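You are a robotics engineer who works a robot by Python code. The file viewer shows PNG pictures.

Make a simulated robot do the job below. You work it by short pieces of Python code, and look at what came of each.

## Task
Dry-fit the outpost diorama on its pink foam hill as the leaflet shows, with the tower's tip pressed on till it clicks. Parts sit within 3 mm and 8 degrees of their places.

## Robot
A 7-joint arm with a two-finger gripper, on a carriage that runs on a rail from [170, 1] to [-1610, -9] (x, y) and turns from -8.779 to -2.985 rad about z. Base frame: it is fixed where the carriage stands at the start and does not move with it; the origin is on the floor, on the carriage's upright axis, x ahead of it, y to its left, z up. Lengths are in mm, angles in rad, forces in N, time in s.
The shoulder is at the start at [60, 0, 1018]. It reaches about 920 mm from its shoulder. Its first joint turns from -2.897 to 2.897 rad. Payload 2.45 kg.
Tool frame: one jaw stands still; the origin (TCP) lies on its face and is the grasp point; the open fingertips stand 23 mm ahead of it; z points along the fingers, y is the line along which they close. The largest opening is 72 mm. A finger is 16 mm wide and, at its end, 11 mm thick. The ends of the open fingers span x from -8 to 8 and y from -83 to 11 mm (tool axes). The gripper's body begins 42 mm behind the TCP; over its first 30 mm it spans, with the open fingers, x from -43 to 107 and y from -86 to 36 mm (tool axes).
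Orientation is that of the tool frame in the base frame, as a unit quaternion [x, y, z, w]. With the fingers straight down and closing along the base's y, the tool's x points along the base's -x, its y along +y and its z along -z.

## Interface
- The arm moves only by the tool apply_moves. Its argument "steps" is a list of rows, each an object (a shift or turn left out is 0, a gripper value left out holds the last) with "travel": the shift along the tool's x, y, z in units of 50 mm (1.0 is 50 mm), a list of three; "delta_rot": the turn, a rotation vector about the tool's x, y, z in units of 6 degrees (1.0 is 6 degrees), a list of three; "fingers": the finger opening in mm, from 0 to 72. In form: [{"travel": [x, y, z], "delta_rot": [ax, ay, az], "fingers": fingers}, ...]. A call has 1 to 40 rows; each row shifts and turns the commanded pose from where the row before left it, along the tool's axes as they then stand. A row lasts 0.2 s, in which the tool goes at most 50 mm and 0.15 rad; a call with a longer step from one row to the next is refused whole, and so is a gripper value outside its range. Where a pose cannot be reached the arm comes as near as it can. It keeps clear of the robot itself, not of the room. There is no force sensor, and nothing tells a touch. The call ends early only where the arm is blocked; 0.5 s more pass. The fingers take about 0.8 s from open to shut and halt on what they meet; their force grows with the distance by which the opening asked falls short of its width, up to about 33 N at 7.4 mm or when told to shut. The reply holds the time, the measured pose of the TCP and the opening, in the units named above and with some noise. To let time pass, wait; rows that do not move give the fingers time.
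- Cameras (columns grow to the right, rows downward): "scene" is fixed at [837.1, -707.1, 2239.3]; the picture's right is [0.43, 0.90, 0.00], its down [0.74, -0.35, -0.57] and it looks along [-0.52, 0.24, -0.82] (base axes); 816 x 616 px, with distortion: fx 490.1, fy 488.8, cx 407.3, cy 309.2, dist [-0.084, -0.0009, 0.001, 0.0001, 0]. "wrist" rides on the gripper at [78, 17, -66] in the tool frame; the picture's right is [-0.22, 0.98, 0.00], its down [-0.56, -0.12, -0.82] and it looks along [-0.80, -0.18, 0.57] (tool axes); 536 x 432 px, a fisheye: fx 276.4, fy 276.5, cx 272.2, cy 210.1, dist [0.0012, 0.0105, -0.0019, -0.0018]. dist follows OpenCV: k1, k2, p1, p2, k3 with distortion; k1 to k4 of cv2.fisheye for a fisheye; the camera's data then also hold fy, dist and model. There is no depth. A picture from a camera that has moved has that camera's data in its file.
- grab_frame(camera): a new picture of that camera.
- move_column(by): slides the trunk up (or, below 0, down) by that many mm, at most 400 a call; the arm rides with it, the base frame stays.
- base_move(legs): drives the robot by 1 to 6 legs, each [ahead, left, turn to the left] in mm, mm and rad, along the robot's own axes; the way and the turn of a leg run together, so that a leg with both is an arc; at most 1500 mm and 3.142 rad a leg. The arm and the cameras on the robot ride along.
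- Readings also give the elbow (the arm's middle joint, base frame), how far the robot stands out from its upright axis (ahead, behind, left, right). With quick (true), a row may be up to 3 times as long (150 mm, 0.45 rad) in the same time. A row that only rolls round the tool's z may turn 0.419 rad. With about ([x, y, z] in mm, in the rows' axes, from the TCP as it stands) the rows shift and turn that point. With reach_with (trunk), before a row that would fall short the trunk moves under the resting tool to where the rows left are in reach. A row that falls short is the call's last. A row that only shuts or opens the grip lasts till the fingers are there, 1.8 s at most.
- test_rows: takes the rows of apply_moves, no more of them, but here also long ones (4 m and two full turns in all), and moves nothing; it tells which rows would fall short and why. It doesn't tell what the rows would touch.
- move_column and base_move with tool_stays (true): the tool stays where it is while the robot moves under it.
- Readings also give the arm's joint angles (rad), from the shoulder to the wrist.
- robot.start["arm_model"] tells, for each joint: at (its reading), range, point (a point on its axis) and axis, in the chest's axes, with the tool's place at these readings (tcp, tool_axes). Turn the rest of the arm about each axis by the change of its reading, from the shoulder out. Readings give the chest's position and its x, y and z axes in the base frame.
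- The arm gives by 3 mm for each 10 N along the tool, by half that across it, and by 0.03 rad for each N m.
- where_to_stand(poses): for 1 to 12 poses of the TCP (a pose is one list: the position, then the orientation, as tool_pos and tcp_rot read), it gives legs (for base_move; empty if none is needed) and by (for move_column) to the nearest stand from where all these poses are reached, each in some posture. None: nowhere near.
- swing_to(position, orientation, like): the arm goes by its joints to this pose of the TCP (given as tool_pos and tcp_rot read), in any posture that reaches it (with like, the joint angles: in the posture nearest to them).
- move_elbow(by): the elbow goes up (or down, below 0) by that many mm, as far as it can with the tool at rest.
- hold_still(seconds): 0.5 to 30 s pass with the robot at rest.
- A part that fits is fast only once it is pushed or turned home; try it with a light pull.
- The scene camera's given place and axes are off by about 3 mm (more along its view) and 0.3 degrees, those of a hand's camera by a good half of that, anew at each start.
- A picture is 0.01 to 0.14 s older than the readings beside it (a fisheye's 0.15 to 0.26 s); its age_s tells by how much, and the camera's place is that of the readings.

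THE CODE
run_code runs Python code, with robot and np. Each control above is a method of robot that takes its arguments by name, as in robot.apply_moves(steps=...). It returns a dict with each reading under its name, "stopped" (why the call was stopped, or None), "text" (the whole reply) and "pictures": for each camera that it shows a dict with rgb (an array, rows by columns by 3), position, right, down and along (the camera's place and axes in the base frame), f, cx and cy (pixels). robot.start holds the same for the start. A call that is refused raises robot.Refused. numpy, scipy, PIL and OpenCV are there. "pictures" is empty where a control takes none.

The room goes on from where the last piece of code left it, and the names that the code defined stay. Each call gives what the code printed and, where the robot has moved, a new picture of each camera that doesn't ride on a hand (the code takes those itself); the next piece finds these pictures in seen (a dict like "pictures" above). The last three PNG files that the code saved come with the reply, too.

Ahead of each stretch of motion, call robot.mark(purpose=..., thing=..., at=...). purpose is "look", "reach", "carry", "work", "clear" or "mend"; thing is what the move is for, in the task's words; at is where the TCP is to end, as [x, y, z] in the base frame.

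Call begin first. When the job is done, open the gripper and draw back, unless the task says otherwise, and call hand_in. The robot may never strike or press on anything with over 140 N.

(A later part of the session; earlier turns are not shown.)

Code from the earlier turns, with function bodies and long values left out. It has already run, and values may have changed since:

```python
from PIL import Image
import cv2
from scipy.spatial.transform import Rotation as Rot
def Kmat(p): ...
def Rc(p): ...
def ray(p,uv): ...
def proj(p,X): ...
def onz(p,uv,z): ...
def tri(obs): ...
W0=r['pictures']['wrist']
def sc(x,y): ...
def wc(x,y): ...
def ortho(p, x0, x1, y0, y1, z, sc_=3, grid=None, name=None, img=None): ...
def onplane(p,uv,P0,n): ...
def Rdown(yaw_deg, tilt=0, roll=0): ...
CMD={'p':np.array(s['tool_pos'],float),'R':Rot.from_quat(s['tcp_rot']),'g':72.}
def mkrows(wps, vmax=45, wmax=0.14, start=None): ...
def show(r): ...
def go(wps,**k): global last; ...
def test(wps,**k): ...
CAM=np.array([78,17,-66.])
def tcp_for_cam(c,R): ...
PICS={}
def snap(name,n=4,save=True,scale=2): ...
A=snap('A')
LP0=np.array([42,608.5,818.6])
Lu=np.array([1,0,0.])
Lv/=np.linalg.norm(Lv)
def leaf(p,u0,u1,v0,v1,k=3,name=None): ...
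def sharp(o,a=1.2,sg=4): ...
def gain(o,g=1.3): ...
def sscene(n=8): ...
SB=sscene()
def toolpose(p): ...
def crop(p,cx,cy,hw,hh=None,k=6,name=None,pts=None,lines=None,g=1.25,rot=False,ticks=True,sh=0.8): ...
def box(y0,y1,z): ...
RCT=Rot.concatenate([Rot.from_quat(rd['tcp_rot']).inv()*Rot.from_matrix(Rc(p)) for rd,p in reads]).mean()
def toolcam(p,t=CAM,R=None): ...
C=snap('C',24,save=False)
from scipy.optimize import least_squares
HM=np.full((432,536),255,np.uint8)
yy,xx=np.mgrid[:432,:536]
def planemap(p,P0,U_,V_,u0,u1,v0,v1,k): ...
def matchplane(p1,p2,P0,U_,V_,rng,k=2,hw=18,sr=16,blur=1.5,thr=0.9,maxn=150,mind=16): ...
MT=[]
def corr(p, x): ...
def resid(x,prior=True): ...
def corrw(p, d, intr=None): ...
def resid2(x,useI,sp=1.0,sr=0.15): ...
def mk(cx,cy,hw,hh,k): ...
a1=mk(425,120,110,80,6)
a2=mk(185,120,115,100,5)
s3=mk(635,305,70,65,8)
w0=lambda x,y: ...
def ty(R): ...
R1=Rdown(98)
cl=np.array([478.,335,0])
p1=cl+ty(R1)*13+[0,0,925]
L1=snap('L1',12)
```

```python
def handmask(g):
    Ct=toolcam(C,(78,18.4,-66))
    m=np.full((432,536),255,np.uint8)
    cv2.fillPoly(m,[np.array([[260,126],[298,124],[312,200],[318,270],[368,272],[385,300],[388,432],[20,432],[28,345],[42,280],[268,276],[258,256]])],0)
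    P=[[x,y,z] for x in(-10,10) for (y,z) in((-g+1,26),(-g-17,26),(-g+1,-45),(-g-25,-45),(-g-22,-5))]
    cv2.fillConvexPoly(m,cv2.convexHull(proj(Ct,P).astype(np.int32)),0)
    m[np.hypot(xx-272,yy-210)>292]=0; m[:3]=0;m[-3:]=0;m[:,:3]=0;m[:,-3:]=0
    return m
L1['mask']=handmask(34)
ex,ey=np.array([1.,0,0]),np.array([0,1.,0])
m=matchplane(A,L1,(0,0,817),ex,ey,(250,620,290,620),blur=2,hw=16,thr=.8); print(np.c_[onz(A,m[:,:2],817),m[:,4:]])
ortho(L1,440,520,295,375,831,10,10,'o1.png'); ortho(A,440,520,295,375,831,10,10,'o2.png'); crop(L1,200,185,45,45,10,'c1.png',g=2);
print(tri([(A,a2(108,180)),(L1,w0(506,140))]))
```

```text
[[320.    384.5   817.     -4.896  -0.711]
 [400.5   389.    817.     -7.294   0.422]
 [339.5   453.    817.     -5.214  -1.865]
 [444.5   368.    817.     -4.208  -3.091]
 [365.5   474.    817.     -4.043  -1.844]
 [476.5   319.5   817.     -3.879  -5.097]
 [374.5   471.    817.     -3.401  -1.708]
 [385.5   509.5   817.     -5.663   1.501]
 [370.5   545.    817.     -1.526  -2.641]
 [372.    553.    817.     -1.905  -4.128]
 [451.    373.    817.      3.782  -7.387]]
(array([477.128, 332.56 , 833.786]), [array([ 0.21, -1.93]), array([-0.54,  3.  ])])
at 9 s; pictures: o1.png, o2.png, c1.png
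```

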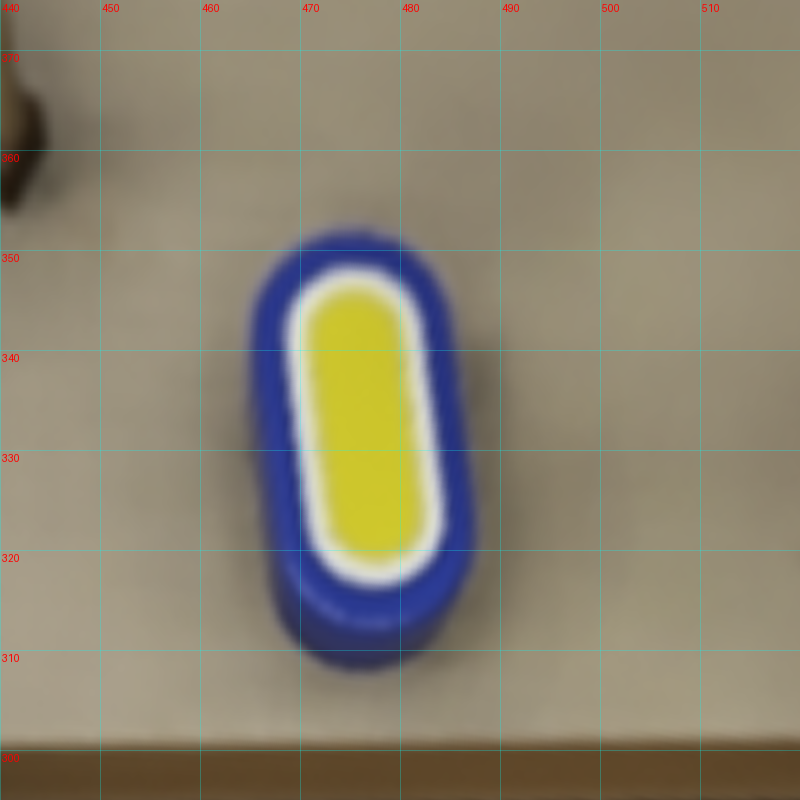

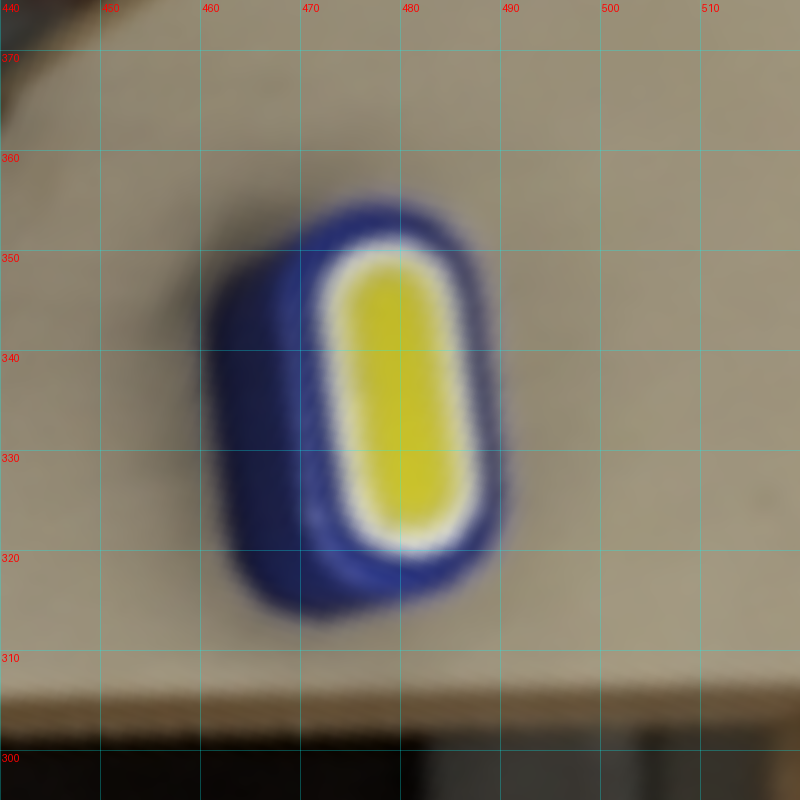

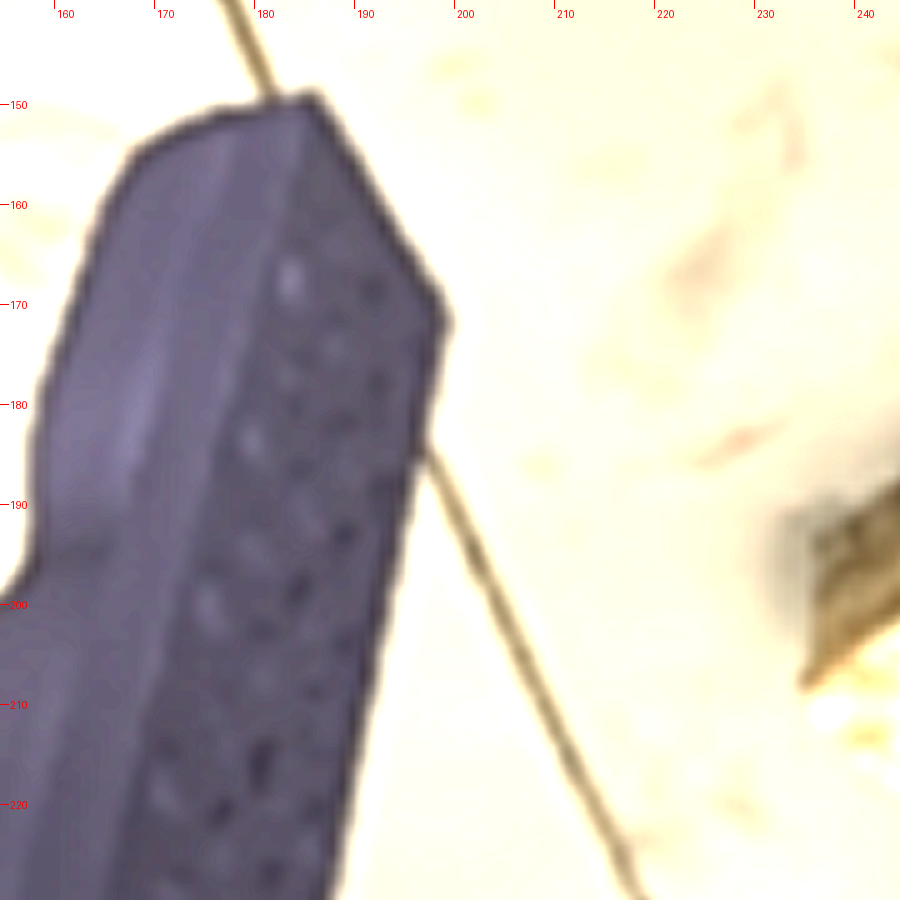

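```python
FO=[((8,0,23),0,(265.6,132.0)),((8,-72.1,23),1,(120.8,165.3)),((-8,-72.1,23),1,(137,184.6)),((8,-34,23),1,(186.0,148.3)),((-8,-34,23),1,(199.8,171.2))]
def fres(x,usegap):
    q=toolcam(C,CAM+x[:3],RCT*Rot.from_rotvec(np.radians(x[3:6])))
    out=[(proj(q,[np.array(P,float)*[1+x[7]/8,1,1]-[0,mv*x[6]*usegap,0]])[0]-uv)/0.3 for P,mv,uv in FO]
    return np.r_[np.concatenate(out),x[:3]/1.8,x[3:6]/0.2,x[6]/2,x[7]/0.3]
for ug in(0,1):
    f=least_squares(fres,np.zeros(8),args=(ug,)); print(f.x,f.fun[:10]*.3)
print(L1['position']-(Rot.from_matrix(Rc(L1))*RCT.inv()).apply(CAM)-CMD['p'], np.degrees((Rot.from_matrix(Rc(L1))*RCT.inv()*CMD['R'].inv()).as_rotvec()))
print(last['text'])
```

```text
[-3.883  1.189  3.473 -0.023 -0.136  0.016  0.    -0.485] [-1.002  0.191 -0.633  0.043 -0.599 -0.047  1.067 -0.203  1.103  0.015]
[-1.591  0.913  0.823 -0.003  0.058  0.11   1.933 -0.27 ] [-0.014 -0.034  0.022 -0.097  0.021 -0.135 -0.019  0.05   0.018  0.202]
[-0.818  1.104  1.009] [ 0.07  -0.118  0.077]
time: 8.9
tool_pos: [464.6, 335.0, 924.7]
tcp_rot: [0.755, -0.655, 0.0, -0.001]
grip_width: 34.0
joint angles: [-0.572, 0.656, 0.169, 1.74, -0.38, 0.88, -1.127]
elbow: [288.8, 154.9, 1314.7]
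joints allow a turn about the tool's z of: [6.283, -2.269]
trunk travel left (down, up): [-501.0, 89.0]
robot x, y, heading: [0.0, 3.2, -0.001]
stands out: [546.0, 1821.0, 399.0, 218.0]
chest position: [-0.4, 0.4, 1017.2]
chest axes: [[1.0, 0.0001, 0.0002], [-0.0001, 1.0, -0.0001], [-0.0002, 0.0001, 1.0]]
at 9 s; pictures: none, as the robot has not moved
```

```python
XC=np.array([-1.59,0.91,0.82,0,0.058,0.11])
def cam(p): 
    return corr(p,XC)
print(onz(cam(L1),[w0(506,140)],833))
R1=Rdown(96); cl=np.array([476.,332.5,0]); p1=cl+ty(R1)*14+[0,0,872]
go([(p1,R1)],vmax=30)
L2=snap('L2',12); L2['mask']=handmask(34)
def tp(p): 
    R=Rot.from_matrix(Rc(p))*RCT.inv(); return p['position']-R.apply(CAM),R
def camerr(p):
    a,R=tp(p); print('cam-derived minus cmd',a-p['cmd']['p'],np.degrees((R*p['cmd']['R'].inv()).as_rotvec()))
camerr(L2)
ortho(cam(L2),440,520,295,375,831,10,10,'o1.png');
```

```text
[[475.095 331.917 833.   ]]
t 9.8 pos [462.3, 333.5, 871.9] err [ 0.223  2.463 -0.1  ] rot err deg [ 0.085 -0.077 -0.162] grip 34.0 stopped None 
  q [-0.588, 0.738, 0.148, 1.782, -0.356, 0.735, -1.031] elbow [308.6, 170.7, 1295.6]
cam-derived minus cmd [-1.47   1.275 -0.091] [ 0.144 -0.004  0.031]
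at 10 s; pictures: scene, L2.png, o1.png
```

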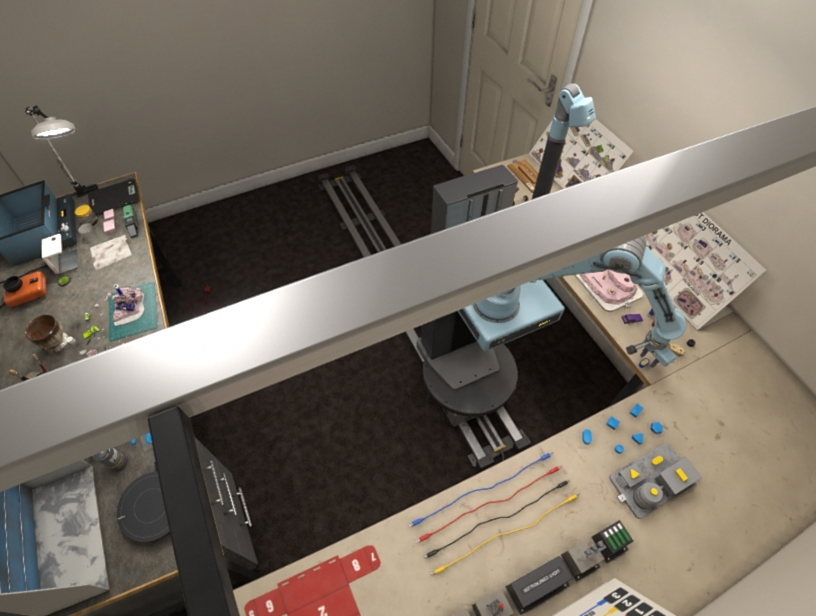

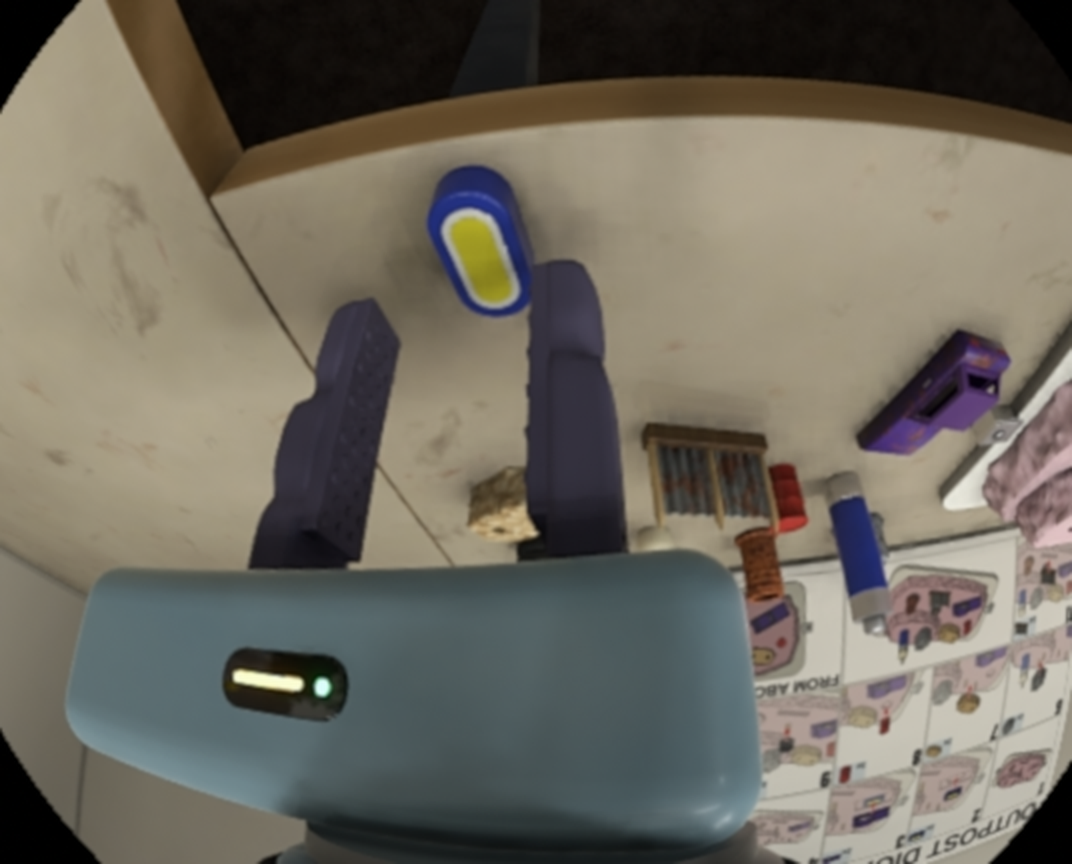

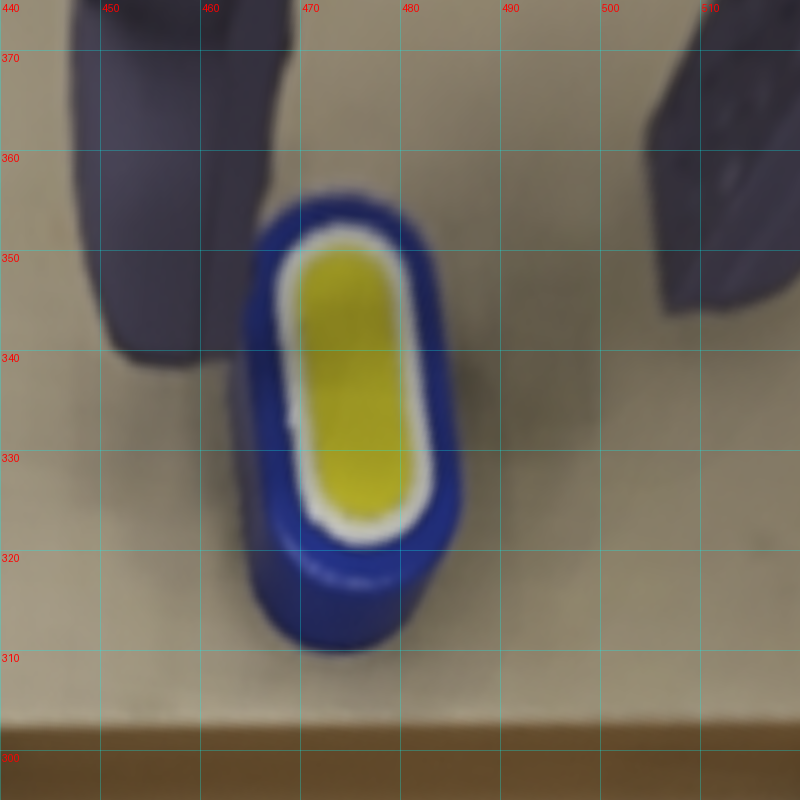

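```python
def hp(g,s1=1.5,s2=10): 
    l=np.log(np.maximum(g,5)); return cv2.GaussianBlur(l,(0,0),s1)-cv2.GaussianBlur(l,(0,0),s2)
ims=[]
for p in (L1,L2):
    g,m,uv=planemap(cam(p),(0,0,817),ex,ey,280,660,280,520,2); ims.append(np.clip(128+hp(g)*1500,0,255)[::-1].astype(np.uint8))
Image.fromarray(np.vstack(ims)).save('t.png')
```

```text
at 10 s; pictures: t.png
```

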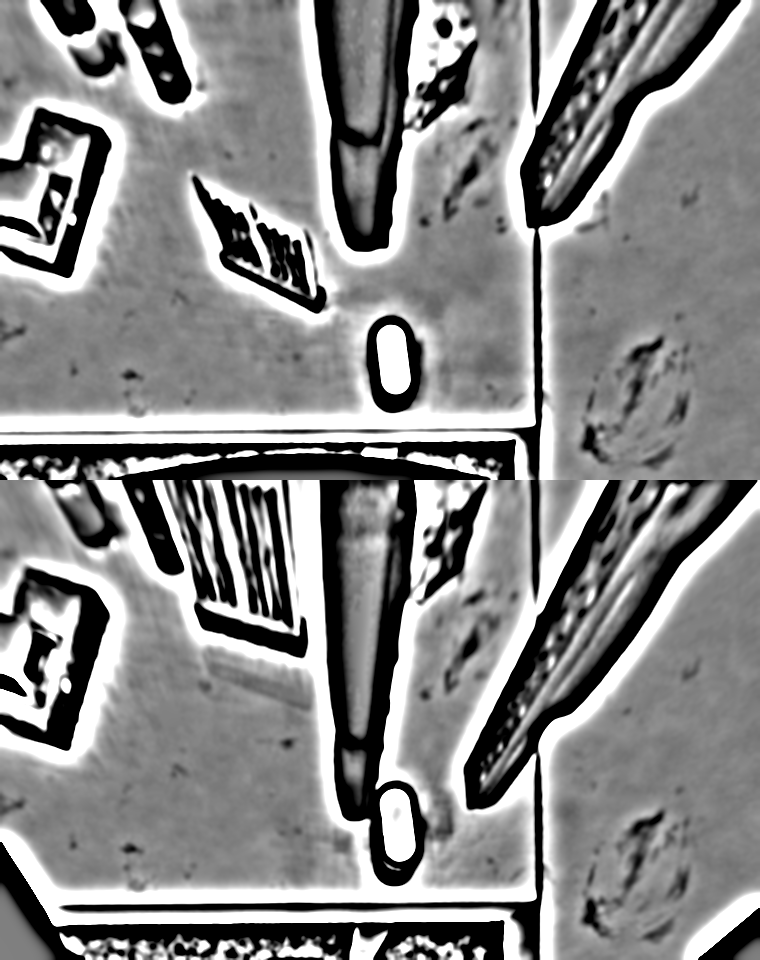

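```python
L2b=snap('L2b',12); L2b['mask']=handmask(34); camerr(L2b)
S2=sscene(); crop(S2,645,320,70,65,8,'c3.png',g=1.0)
ims=[np.array(ortho(cam(p),280,560,290,600,817,2.4,50)) for p in (L1,L2b)]
Image.fromarray(np.hstack(ims)).save('t.png')
```

```text
cam-derived minus cmd [-1.462  1.283 -0.1  ] [ 0.144 -0.004  0.032]
at 10 s; pictures: L2b.png, c3.png, t.png
```

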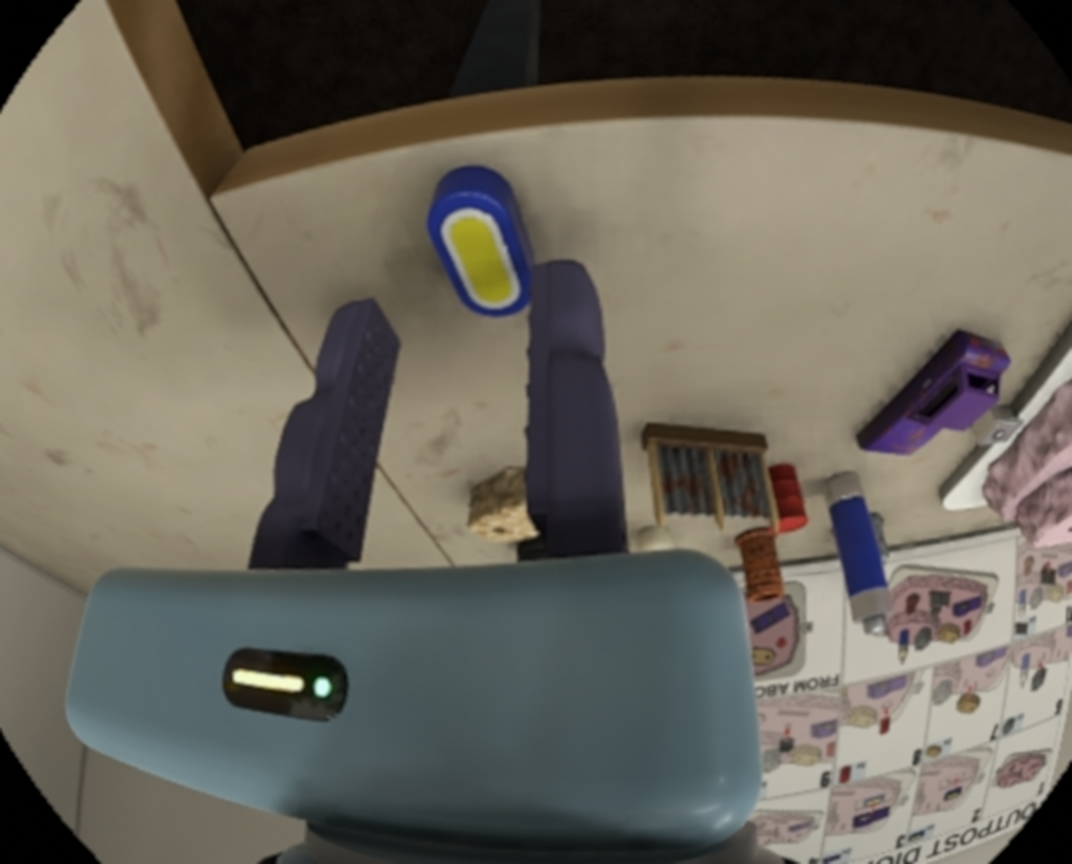

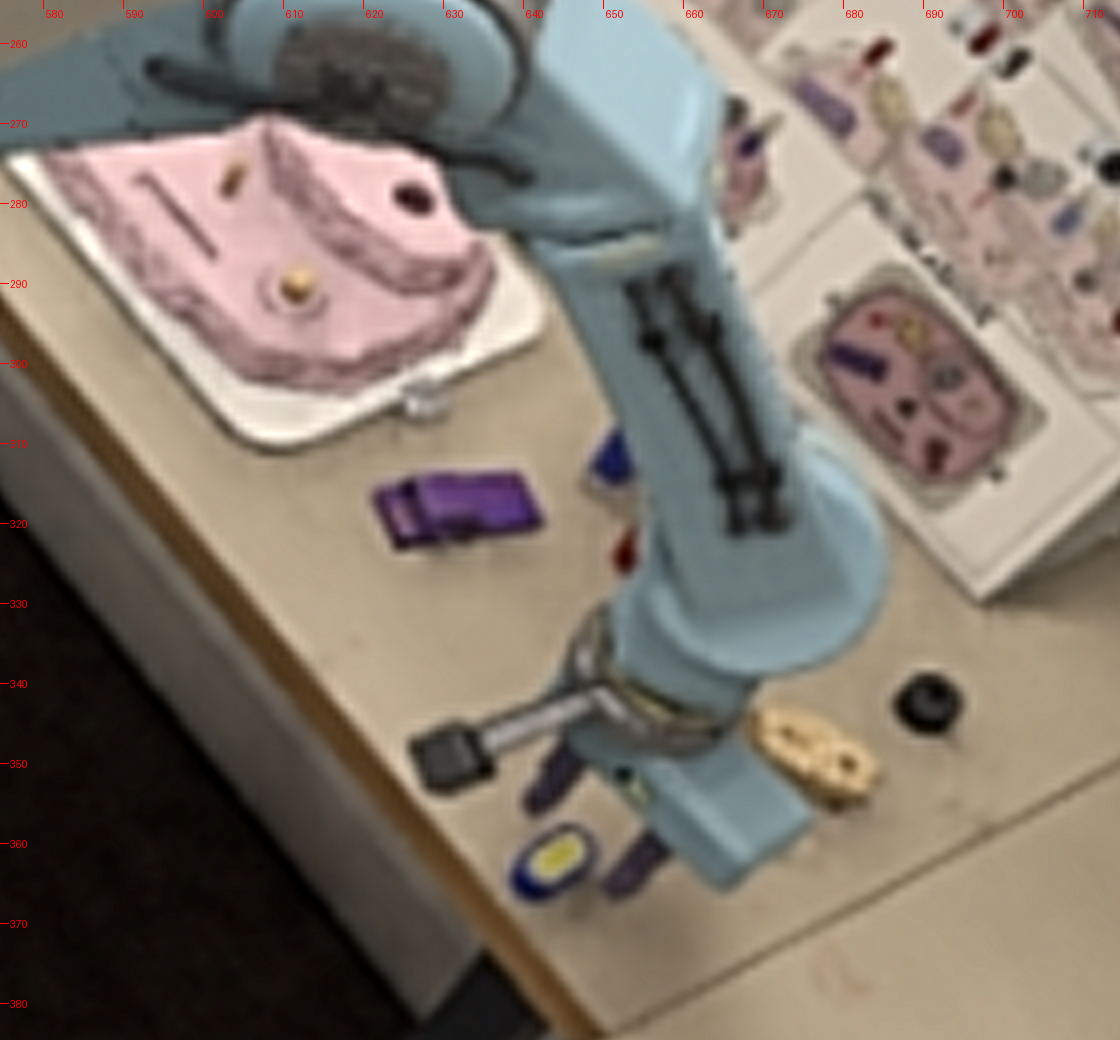

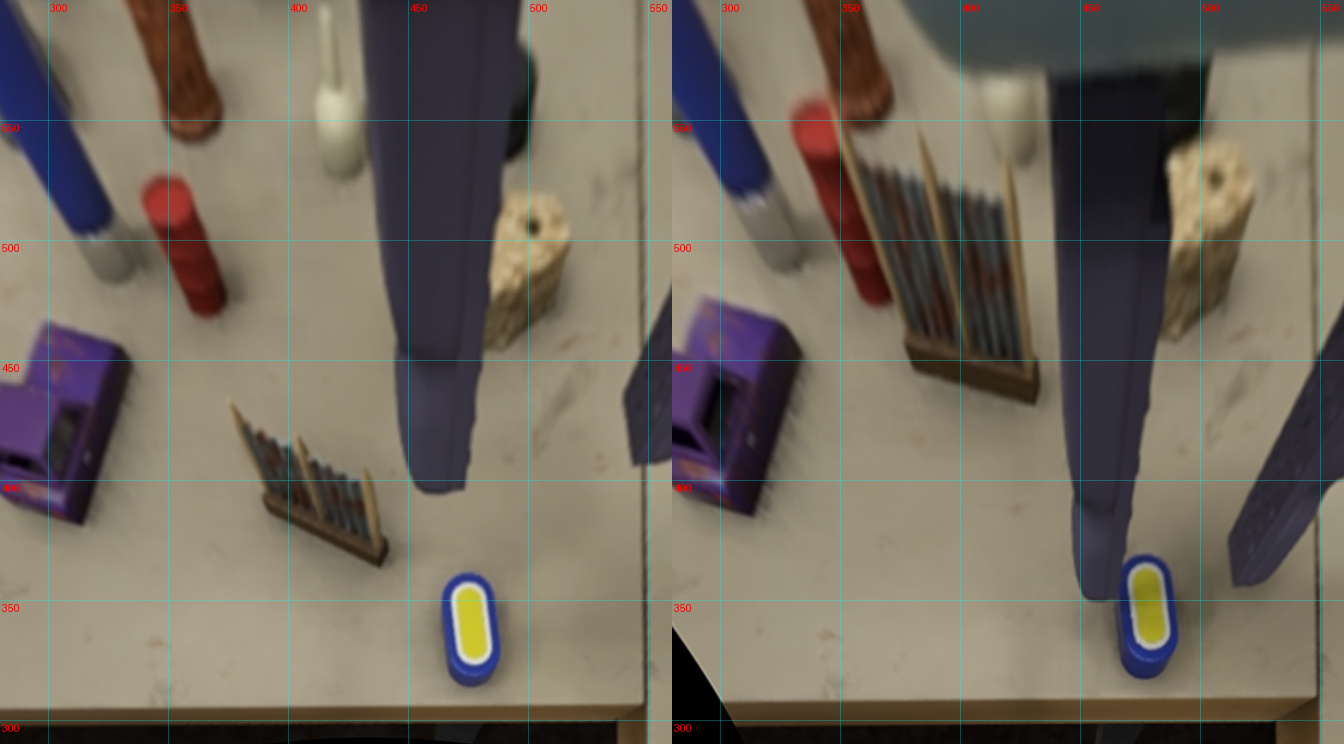

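```python
def tablemask(p):
    f=cv2.GaussianBlur(p['rgb'].astype(np.float32),(0,0),0.8); sm=f.sum(2)+1
    r_,g_=f[...,0]/sm,f[...,1]/sm
    ok=(np.abs(r_-0.367)<0.028)&(np.abs(g_-0.343)<0.012)&(sm>250)&(sm<620)
    ok=cv2.morphologyEx(ok.astype(np.uint8),cv2.MORPH_CLOSE,np.ones((3,3),np.uint8))
    return cv2.erode(ok*255,np.ones((3,3),np.uint8))&p.get('mask',HM)
print(L1['rgb'][60,400],L1['rgb'][200,100],A['rgb'][40,200],L2b['rgb'][150,350])
def planemap2(p,P0,U_,V_,rng,k,mask):
    q=dict(p); q['mask']=mask; return planemap(q,P0,U_,V_,*rng,k)
def match2(p1,p2,m1,m2,P0,U_,V_,rng,k=2,hw=14,sr=14,s1=1.8,s2=9,thr=0.8,maxn=120,mind=12,ql=0.004):
    g1,m1,uv1=planemap2(p1,P0,U_,V_,rng,k,m1); g2,m2,uv2=planemap2(p2,P0,U_,V_,rng,k,m2)
    def hpm(g,m):
        l=np.log(np.maximum(g,5)); w=(m>0).astype(np.float32)
        f=lambda s:cv2.GaussianBlur(l*w,(0,0),s)/np.maximum(cv2.GaussianBlur(w,(0,0),s),1e-3)
        return ((f(s1)-f(s2))*w*100).astype(np.float32)
    g1=hpm(g1,m1);g2=hpm(g2,m2)
    m=cv2.erode(np.minimum(m1,m2),np.ones((2*hw+1,2*hw+1),np.uint8))
    b=hw+sr+1; m[:b]=0;m[-b:]=0;m[:,:b]=0;m[:,-b:]=0
    c=cv2.goodFeaturesToTrack(g1,maxn,ql,mind,mask=m,blockSize=hw)
    out=[]
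    if c is None: return np.zeros((0,7))
    for x,y in c.reshape(-1,2).astype(int):
        t=g1[y-hw:y+hw+1,x-hw:x+hw+1]; w=g2[y-hw-sr:y+hw+sr+1,x-hw-sr:x+hw+sr+1]
        cc=cv2.matchTemplate(w,t,cv2.TM_CCOEFF_NORMED); _,mx,_,(i,j)=cv2.minMaxLoc(cc)
        if mx<thr or i in(0,2*sr) or j in(0,2*sr): continue
        gx=(cc[j,i+1]-cc[j,i-1])/2;gy=(cc[j+1,i]-cc[j-1,i])/2
        H=np.array([[cc[j,i+1]+cc[j,i-1]-2*mx,(cc[j+1,i+1]+cc[j-1,i-1]-cc[j+1,i-1]-cc[j-1,i+1])/4],[0,cc[j+1,i]+cc[j-1,i]-2*mx]]);H[1,0]=H[0,1]
        ev=np.linalg.eigvalsh(-H)
        if ev[0]<0.12*ev[1]: continue
        d=-np.linalg.solve(H,[gx,gy])
        if np.abs(d).max()>1.2: continue
        X=x+i-sr+d[0];Y=y+j-sr+d[1]
        q=[cv2.getRectSubPix(np.ascontiguousarray(uv2[...,a]),(1,1),(float(X),float(Y)))[0,0] for a in(0,1)]
        out.append([*uv1[y,x],*q,(X-x)/k,(Y-y)/k,mx])
    return np.array(out).reshape(-1,7)
m=match2(cam(L1),cam(L2b),tablemask(L1),tablemask(L2b),(0,0,817),ex,ey,(200,760,150,620)); print(np.c_[onz(cam(L1),m[:,:2],817),m[:,4:]])
Image.fromarray(np.hstack([tablemask(L1),tablemask(A)])).save('t.png')
```

```text
[170 160 139] [164 154 130] [140 130 109] [152 142 121]
[[573.    297.    817.      0.457   3.012   0.994]
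 [577.5   305.5   817.      0.435   3.176   0.993]
 [492.5   409.    817.      0.247   3.477   0.975]
 [609.5   348.5   817.      0.206   3.062   0.996]
 [345.    332.5   817.      0.018   3.149   0.993]
 [505.5   419.    817.      0.301   3.506   0.982]
 [516.5   437.    817.      0.139   3.215   0.993]
 [514.5   455.5   817.      0.395   3.641   0.965]
 [531.    520.5   817.      0.238   3.976   0.978]
 [520.5   459.    817.      0.343   3.616   0.952]
 [599.    344.5   817.      0.377   3.134   0.995]
 [584.5   304.    817.      0.301   3.279   0.963]
 [581.5   291.    817.      0.256   3.197   0.992]
 [606.    342.    817.      0.253   3.086   0.995]
 [710.    369.    817.     -0.335   2.986   0.985]
 [523.5   449.    817.      0.504   3.428   0.861]
 [664.5   421.5   817.      0.202   3.266   0.988]
 [619.    341.5   817.      0.275   3.234   0.982]
 [574.    312.    817.      0.408   3.171   0.975]
 [702.    491.    817.      0.063   3.09    0.976]
 [598.    327.5   817.      0.306   3.151   0.992]
 [590.5   310.5   817.      0.231   3.171   0.987]
 [291.    355.    817.     -0.525   3.266   0.986]
 [617.5   310.5   817.      0.139   3.013   0.993]
 [414.    543.5   817.      0.394   0.67    0.825]
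 [671.    421.5   817.      0.206   3.289   0.988]
 [284.    357.    817.     -0.567   3.265   0.986]
 [598.5   336.    817.      0.399   3.14    0.991]
 [741.5   440.    817.     -0.465   2.992   0.987]
 [604.    288.    817.      0.211   3.237   0.987]
 [317.    334.    817.     -0.216   3.197   0.96 ]
 [610.5   335.    817.      0.308   3.084   0.981]
 [588.5   333.5   817.      0.24    3.148   0.951]
 [707.5   417.5   817.     -0.17    2.874   0.977]
 [344.5   320.    817.      0.021   3.02    0.994]
 [622.5   419.    817.      0.147   3.315   0.95 ]
 [686.    413.5   817.     -0.054   3.245   0.956]
 [619.5   361.    817.      0.211   2.991   0.941]
 [577.5   326.5   817.      0.306   2.72    0.868]
 [374.    320.5   817.      0.073   3.105   0.957]
 [623.5   336.    817.      0.241   3.041   0.962]
 [536.5   525.5   817.      0.077   4.235   0.99 ]
 [686.5   441.5   817.      0.11    3.088   0.928]
 [344.5   326.    817.      0.042   3.143   0.994]
 [698.    415.    817.      0.155   2.949   0.979]
 [693.5   425.    817.      0.298   3.11    0.962]
 [688.    406.    817.     -0.083   3.072   0.976]
 [368.    371.5   817.     -0.205   3.168   0.829]
 [434.    344.5   817.      0.331   2.987   0.841]
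 [503.5   435.5   817.     -0.04    2.738   0.935]
 [537.    517.    817.      0.017   3.813   0.981]
 [510.    449.5   817.      0.454   3.823   0.946]
 [496.    443.    817.      0.072   2.557   0.813]
 [605.    324.5   817.      0.287   3.157   0.993]
 [523.    547.5   817.      0.634   3.246   0.866]
 [700.5   421.    817.      0.105   2.883   0.964]
 [418.5   317.    817.      0.539   3.226   0.827]
 [304.5   369.5   817.      0.089   3.549   0.837]
 [528.5   459.5   817.      0.227   3.361   0.814]
 [246.5   555.    817.     -2.136   5.527   0.942]
 [680.    435.    817.      0.091   3.144   0.958]
 [675.    401.5   817.     -0.287   3.204   0.828]
 [598.5   299.5   817.      0.204   3.065   0.89 ]
 [536.5   336.5   817.      1.476  -0.074   0.969]
 [736.    529.    817.     -0.591   2.646   0.963]
 [265.    505.    817.      2.658  -5.954   0.93 ]
 [599.    312.5   817.      0.225   3.192   0.98 ]
 [342.5   425.    817.     -1.9     0.886   0.927]
 [356.    456.5   817.     -3.688   6.457   0.921]
 [708.5   383.5   817.      0.383   1.873   0.921]
 [377.    367.    817.     -0.926   3.922   0.841]
 [570.    323.    817.      0.396   2.965   0.91 ]
 [240.    549.5   817.     -1.949   5.685   0.941]]
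at 10 s; pictures: t.png
```

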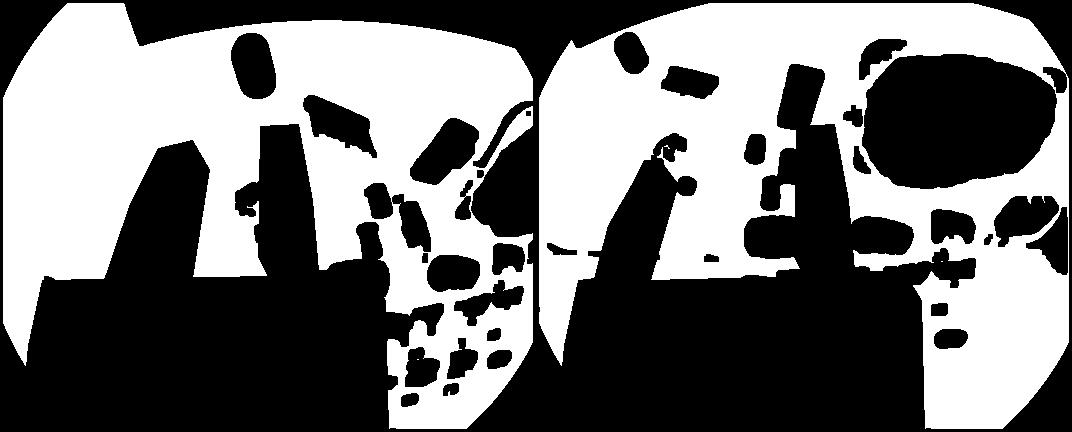

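```python
print(last['text'])
PICS['L2']=L2b; L2=L2b
Ln=np.cross(Lu,Lv)
# global state
G={'planes':{'table':817.,'t1':858.,'t2':878.},'leaf':np.array([-1.7,0.1,7.]),'d':{k:np.zeros(6) for k in('A','B','C','L1','L2')},'xc':XC.copy()}
def V(k,d=None,xc=None): return corrw(corr(PICS[k],G['xc'] if xc is None else xc),G['d'].setdefault(k,np.zeros(6)) if d is None else d)
def leafplane(l):
    Rl=Rot.from_euler('xz',l[:2],degrees=True); n=Rl.apply(Ln); return LP0+200*Lu+150*Lv+n*l[2],n,Rl.apply(Lu),Rl.apply(Lv)
MT=[(a,b,m[:,:4],'leaf') for a,b,m,_ in MT[:3]]
def robustfilter(m,X,tol=0.8):
    if len(m)<6: return m[:0]
    D=np.c_[np.ones(len(m)),(X[:,:2]-X[:,:2].mean(0))/100]; best=None; rng=np.random.default_rng(0)
    for _ in range(200):
        i=rng.choice(len(m),4,replace=False); c=np.linalg.lstsq(D[i],m[i,4:6],rcond=None)[0]
        if np.abs(c[1:]).max()>2.5: continue
        ok=np.linalg.norm(D@c-m[:,4:6],axis=1)<tol
        if best is None or ok.sum()>best.sum(): best=ok
    return m[best] if best is not None and best.sum()>=6 else m[:0]
def worldmask(p,k):
    # bench pixels only: drop the plate, leaflet and off-bench areas
    P=onz(p,np.c_[xx.ravel(),yy.ravel()],817).reshape(432,536,3); d=ray(p,np.c_[xx.ravel(),yy.ravel()])[:,2].reshape(432,536)
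    ok=(d<-0.25)&~((P[...,0]>10)&(P[...,0]<475)&(P[...,1]>590))&~((P[...,0]>-20)&(P[...,0]<275)&(P[...,1]>338)&(P[...,1]<550))&((P[...,1]>309)|(P[...,0]>552))&(P[...,1]<790)
    return tablemask(PICS[k])&(ok.astype(np.uint8)*255)
def addtable(a,b,rng=(-150,760,150,700),**kw):
    pa,pb=V(a),V(b); z=G['planes']['table']
    m=match2(pa,pb,worldmask(pa,a),worldmask(pb,b),(0,0,z),ex,ey,rng,**kw); n0=len(m)
    if n0: m=robustfilter(m,onz(pa,m[:,:2],z))
    MT[:]=[t for t in MT if not(t[0]==a and t[1]==b and t[3]=='table')]
    if len(m): MT.append((a,b,m[:,:4],'table')); 
    print('table',a,b,n0,len(m),m[:,4:6].mean(0) if len(m) else '')
def addleaf(a,b,blur=2.5,**kw):
    P0,n,u,v=leafplane(G['leaf']); m=matchplane(V(a),V(b),P0,u,v,(-215,230,-165,160),blur=blur,hw=22,**kw); n0=len(m)
    if n0: X=(onplane(V(a),m[:,:2],P0,n)-P0)@np.c_[u,v]; m=robustfilter(m,X,1.0)
    MT[:]=[t for t in MT if not(t[0]==a and t[1]==b and t[3]=='leaf')]
    if len(m): MT.append((a,b,m[:,:4],'leaf'))
    print('leaf',a,b,n0,len(m),m[:,4:6].mean(0) if len(m) else '')
PTS={}  # name -> {view: uv}
PX={}
def BA(views=None,freeplanes=True,freexc=False,sp=1.3,sr=0.2,verbose=True):
    views=views or list(G['d']); pl=list(G['planes'])
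    pn=[n for n,o in PTS.items() if len(o)>=2 and any(k in views for k in o)]
    for n in pn:
        if n not in PX: PX[n]=tri([(V(k),uv) for k,uv in PTS[n].items()])[0]
    x0=np.r_[np.concatenate([G['d'][k] for k in views]),[G['planes'][k] for k in pl],G['leaf'],G['xc']]; nv=6*len(views)
    use=[t for t in MT if t[0] in views or t[1] in views]
    allv=set([t[0] for t in use]+[t[1] for t in use]+[k for n in pn for k in PTS[n]])
    def un(x):
        return {k:x[6*i:6*i+6] for i,k in enumerate(views)},dict(zip(pl,x[nv:nv+len(pl)])),x[nv+len(pl):nv+len(pl)+3],x[-6:]
    def res(x,parts=False):
        d,P,l,xc=un(x); cams={k:V(k,d.get(k),xc) for k in allv}; out=[]
        for a,b,m,t in use:
            if t=='leaf': P0,n,_,_=leafplane(l); X=onplane(cams[b],m[:,2:4],P0,n)
            else: X=onz(cams[b],m[:,2:4],P[t])
            e=(proj(cams[a],X)-m[:,:2]).ravel()/0.25
            out.append(e/(1+(e/3)**2)**.25)
        for n in pn:
            X,e=tri0([(cams[k],uv) for k,uv in PTS[n].items()]); e=e/0.4; out.append(e/(1+(e/3)**2)**.25)
        if parts: return out
        out.append((x[:nv].reshape(-1,6)/[sp,sp,sp,sr,sr,sr]).ravel())
        out.append((x[nv:-6]-x0[nv:-6])/(20 if freeplanes else 1e-3)); out.append((xc-XC)/(np.array([1,.7,1,.2,.2,.2]) if freexc else 1e-3) if freexc else (xc-x0[-6:])/1e-3)
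        return np.concatenate(out)
    f=least_squares(res,x0,x_scale='jac',max_nfev=15)
    d,P,l,xc=un(f.x); G['d'].update(d);G['planes'].update(P);G['leaf']=l;G['xc']=xc
    for n in pn: PX[n]=tri([(V(k),uv) for k,uv in PTS[n].items()])[0]
    if verbose:
        cov=np.linalg.inv(f.jac.T@f.jac); sd=np.sqrt(np.diag(cov))
        print('planes',{k:(round(P[k],2),round(sd[nv+i],2)) for i,k in enumerate(pl)},'leaf',l,'xc',xc)
        for k in views: print(k,d[k])
        o=res(f.x,True); print([(t[0],t[1],t[3],len(t[2]),round(float(np.sqrt(np.mean(e**2)))*.25,2)) for t,e in zip(use,o)])
def tri0(obs):
    A_=np.zeros((3,3));b=np.zeros(3)
    for p,uv in obs:
        d=ray(p,uv)[0];M=np.eye(3)-np.outer(d,d);A_+=M;b+=M@p['position']
    X=np.linalg.solve(A_,b); return X,np.concatenate([proj(p,X)[0]-uv for p,uv in obs])
addtable('L1','L2');addtable('A','L1',sr=18);addtable('A','L2',sr=18);addtable('A','C',sr=18)
addleaf('L1','C',3);addleaf('L2','L1',3);addleaf('L2','B',3);addleaf('L1','A',3)
import time;t0=time.time();BA();print(time.time()-t0)
```

```text
time: 9.8
tool_pos: [462.3, 333.5, 871.9]
tcp_rot: [0.742, -0.67, 0.0, -0.001]
grip_width: 34.0
joint angles: [-0.588, 0.738, 0.148, 1.782, -0.356, 0.735, -1.031]
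elbow: [308.6, 170.7, 1295.6]
joints allow a turn about the tool's z of: [6.109, -2.443]
trunk travel left (down, up): [-501.0, 89.0]
robot x, y, heading: [0.0, 3.2, -0.001]
stands out: [541.0, 1821.0, 396.0, 219.0]
chest position: [-0.3, 0.2, 1017.2]
chest axes: [[1.0, 0.0, 0.0001], [0.0, 1.0, 0.0001], [-0.0001, -0.0001, 1.0]]
table L1 L2 71 63 [0.149 3.192]
table A L1 49 42 [-1.755 -3.241]
table A L2 53 44 [-1.632 -0.042]
table A C 2 0 
leaf L1 C 116 116 [3.769 1.742]
leaf L2 L1 121 121 [-0.674 -1.489]
leaf L2 B 63 62 [1.267 1.521]
leaf L1 A 85 85 [-1.248  1.841]
planes {'table': (np.float64(820.34), np.float64(0.85)), 't1': (np.float64(858.0), np.float64(20.0)), 't2': (np.float64(878.0), np.float64(20.0))} leaf [-1.737  0.466  6.317] xc [-1.59   0.91   0.82  -0.     0.058  0.11 ]
A [ 0.007  0.648  1.087 -0.188  0.05  -0.407]
B [-0.649 -1.698  0.233 -0.06   0.045  0.059]
C [-1.499 -0.111 -0.969  0.252  0.192  0.039]
L1 [ 1.474  1.599 -0.794  0.3    0.063  0.006]
L2 [ 0.667 -0.44   0.431  0.064 -0.103 -0.099]
[('B', 'C', 'leaf', 48, 0.15), ('A', 'B', 'leaf', 44, 0.09), ('A', 'C', 'leaf', 71, 0.14), ('L1', 'L2', 'table', 63, 0.16), ('A', 'L1', 'table', 42, 0.2), ('A', 'L2', 'table', 44, 0.19), ('L1', 'C', 'leaf', 116, 0.08), ('L2', 'L1', 'leaf', 121, 0.04), ('L2', 'B', 'leaf', 62, 0.12), ('L1', 'A', 'leaf', 85, 0.1)]
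8.538358449935913
at 10 s; pictures: none, as the robot has not moved
```

```python
def TP(k):
    q=V(k); R=Rot.from_matrix(Rc(q))*(RCT*Rot.from_rotvec(np.radians(G['xc'][3:]))).inv()
    return q['position']-R.apply(CAM+G['xc'][:3]),R
def terr(k):
    a,R=TP(k); c=PICS[k]['cmd']; return a-c['p'],np.degrees((R*c['R'].inv()).as_rotvec())
for k in G['d']: print(k,*terr(k))
def blob(k,seed,fn,r=40):
    p=PICS[k]; f=cv2.GaussianBlur(p['rgb'].astype(np.float32),(0,0),0.5); m=fn(f).astype(np.uint8)
    n,l=cv2.connectedComponents(m); i=l[int(seed[1]),int(seed[0])]; ys,xs=np.nonzero(l==i); return np.c_[xs,ys]
for z in (833,835,837):
    for k in ('A','L1','L2'):
        im=np.array(ortho(V(k),450,505,305,365,z,10)).astype(float)
        m=((im[...,0]+im[...,1])/2-im[...,2])>0.35*(im[...,0]+im[...,1])/2
        ys,xs=np.nonzero(m); P=np.c_[450+(xs+.5)/10,365-(ys+.5)/10]; w,v=np.linalg.eigh(np.cov(P.T))
        print(z,k,P.mean(0),np.degrees(np.arctan2(v[1,1],v[0,1]))%180,np.sqrt(w))
Image.fromarray(np.hstack([np.array(ortho(V(k),455,500,305,360,835,10,5)) for k in('A','L1','L2')])).save('t.png')
```

```text
A [-0.521  0.302  1.198] [-0.36  -0.119 -0.391]
B [-0.154  0.862  1.182] [-0.144  0.064 -0.064]
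C [-0.869 -0.163  0.308] [0.298 0.299 0.013]
L1 [0.577 3.043 0.618] [ 0.369 -0.056  0.082]
L2 [-0.544  0.898  0.436] [ 0.208 -0.108 -0.067]
833 A [476.85  334.554] 97.01343956598296 [2.518 6.973]
833 L1 [476.01  334.747] 96.75883681570815 [2.613 7.208]
833 L2 [476.158 335.182] 96.78602758686034 [2.65  7.269]
835 A [475.342 333.987] 97.012763479968 [2.496 6.913]
835 L1 [475.786 333.772] 96.7882096208799 [2.58  7.117]
835 L2 [475.686 333.623] 96.79414906879165 [2.599 7.131]
837 A [473.832 333.415] 97.03918316672997 [2.477 6.853]
837 L1 [475.567 332.786] 96.78066780948832 [2.546 7.022]
837 L2 [475.214 332.059] 96.79795374530856 [2.546 6.994]
at 10 s; pictures: t.png
```

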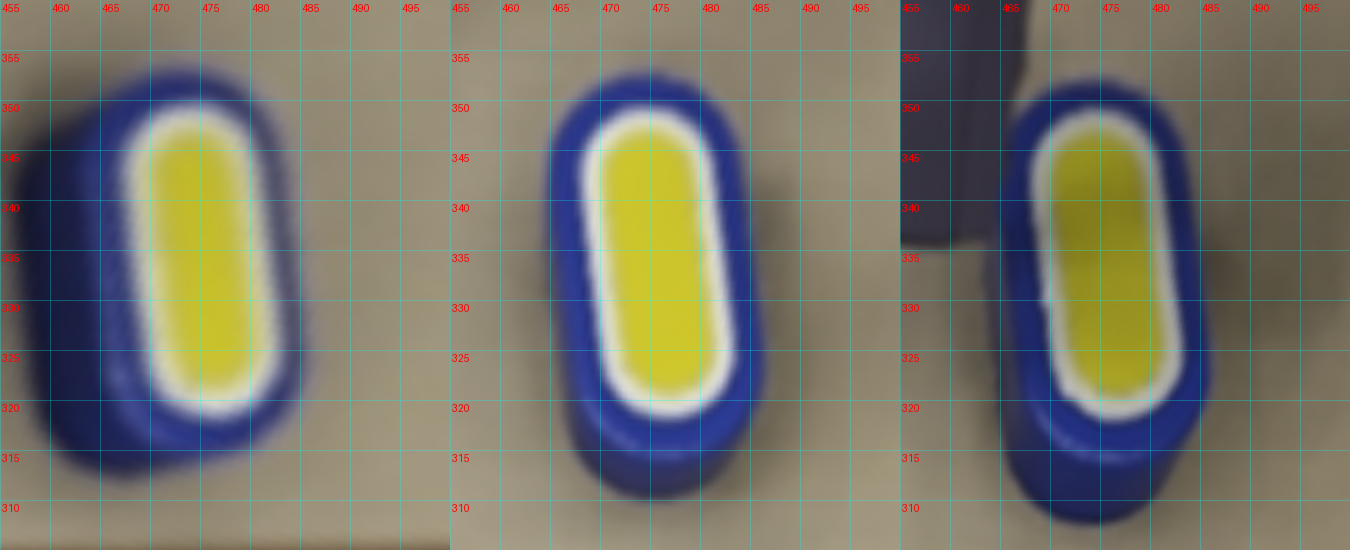

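```python
R1=Rdown(96.8); e,_=terr('L2'); ZT=G['planes']['table']
pg=np.array([475.8,333.9,ZT+7.3+23])+ty(R1)*11.3-e; print(pg)
robot.mark(purpose='reach',thing='blue and yellow lamp',at=pg.tolist())
go([(pg,R1,None,12),(None,None,15.5)])
def view(name,n=12,save=True):
    robot.grab_frame(camera='wrist')
    p=snap(name,n,save); p['mask']=handmask(last['grip_width']); p['read']={a:b for a,b in last.items() if a!='pictures'}; G['d'][name]=np.zeros(6); return p
L3=view('L3'); addtable('L2','L3'); addtable('L1','L3'); addleaf('L3','L2',3); BA(['L3'],freeplanes=False); print(terr('L3'))
```

```text
[465.124 331.664 850.201]
t 11.8 pos [465.7, 333.7, 850.9] err [0.576 2.036 0.699] rot err deg [ 0.076  0.086 -0.067] grip 19.3 stopped None 
  q [-0.586, 0.784, 0.147, 1.772, -0.36, 0.696, -1.028] elbow [316.7, 176.8, 1280.3]
table L2 L3 67 60 [-0.468 -1.521]
table L1 L3 56 48 [-0.617 -1.629]
leaf L3 L2 114 111 [-1.256  0.608]
planes {'table': (np.float64(820.34), np.float64(0.0)), 't1': (np.float64(858.0), np.float64(0.0)), 't2': (np.float64(878.0), np.float64(0.0))} leaf [-1.737  0.466  6.317] xc [-1.59   0.91   0.82  -0.     0.058  0.11 ]
L3 [-0.526  0.448  0.308  0.086 -0.09   0.083]
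[('L2', 'L3', 'table', 60, 0.23), ('L1', 'L3', 'table', 48, 0.18), ('L3', 'L2', 'leaf', 111, 0.06)]
(array([0.135, 1.449, 1.053]), array([ 0.172, -0.055,  0.017]))
at 12 s; pictures: scene, L3.png
```

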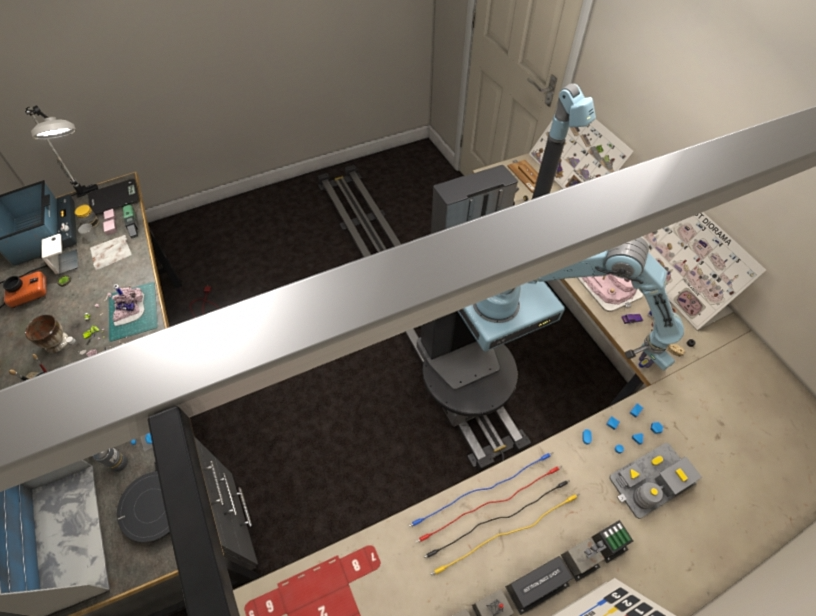

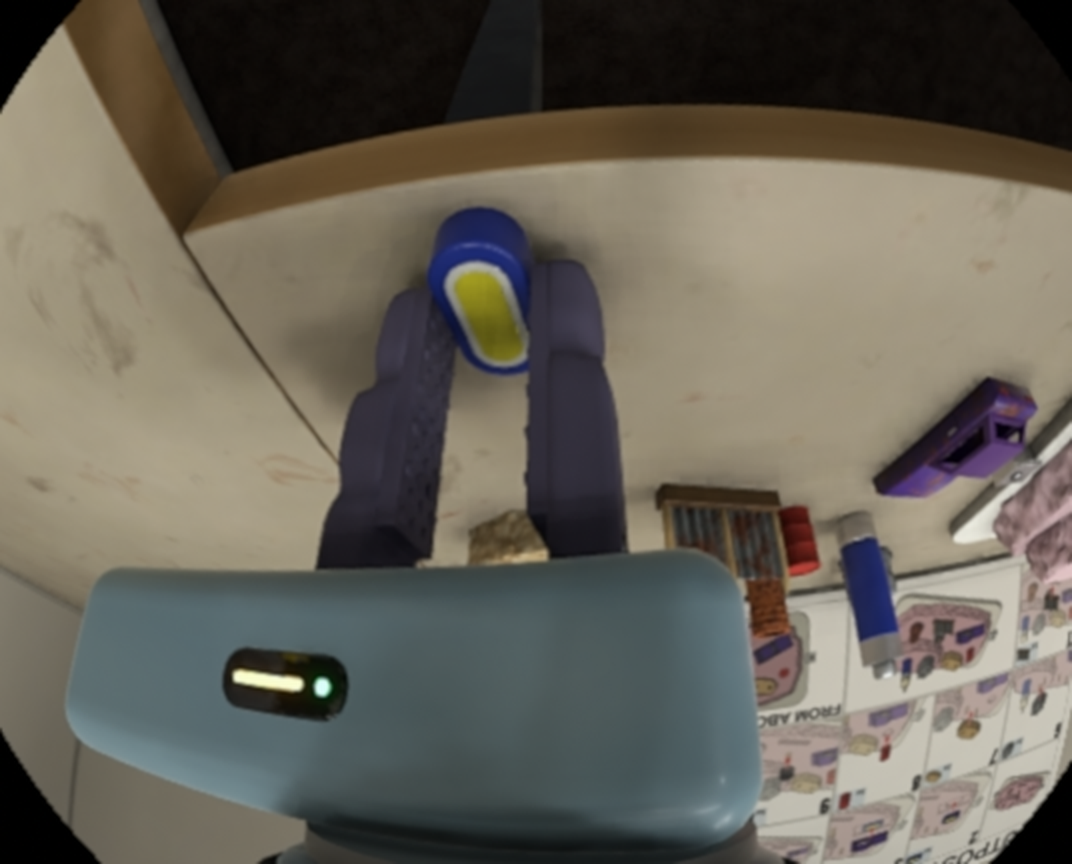

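```python
def yellowfit(k,x0,x1,y0,y1,z):
    im=np.array(ortho(V(k),x0,x1,y0,y1,z,10)).astype(float)
    m=((im[...,0]+im[...,1])/2-im[...,2])>0.35*(im[...,0]+im[...,1])/2
    n,l,st,_=cv2.connectedComponentsWithStats(m.astype(np.uint8)); m=l==1+np.argmax(st[1:,4])
    ys,xs=np.nonzero(m); P=np.c_[x0+(xs+.5)/10,y1-(ys+.5)/10]; w,v=np.linalg.eigh(np.cov(P.T))
    return np.r_[P.mean(0),z],np.degrees(np.arctan2(v[1,1],v[0,1]))%180,np.sqrt(w)
c,az,w=yellowfit('L3',455,500,305,360,834.6); a,R=TP('L3'); lampT=R.inv().apply(c-a); print(c,az,w,lampT)
rc=onz(V('A'),[a1(901,571),a1(1186,490),a1(1203,370),a1(903,455)],858); print(rc,rc.mean(0))
Rp=Rdown(24); pp=np.r_[rc.mean(0)[:2],0]+ty(Rp)*10
test([(CMD['p']+[-3,0,45],None),((400,345,945),Rdown(88)),((170,375,965),Rdown(50)),(pp+[0,0,930],Rp),(pp+[0,0,880],Rp)])
robot.mark(purpose='carry',thing='blue and yellow lamp',at=(pp+[0,0,881]).tolist())
go([(CMD['p']+[-3,0,45],None,None,25),((420,342,945),Rdown(90)),((170,375,965),Rdown(50))])
H1=view('H1')
```

```text
[475.769 333.947 834.6  ] 96.77497640074978 [2.631 7.168] [  0.467 -10.513  16.667]
[[ 91.687 432.911 858.   ]
 [ 28.907 404.749 858.   ]
 [ 41.603 377.807 858.   ]
 [103.935 406.891 858.   ]] [ 66.533 405.589 858.   ]
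16 every row is in reach
t 14.3 pos [170.1, 378.5, 966.3] err [0.1 3.5 1.3] rot err deg [ 0.256 -0.007 -0.202] grip 19.3 stopped None 
  q [-1.286, 0.34, 0.0, 2.175, -0.183, 0.723, 0.227] elbow [108.2, 165.1, 1391.5]
at 14 s; pictures: scene, H1.png
```

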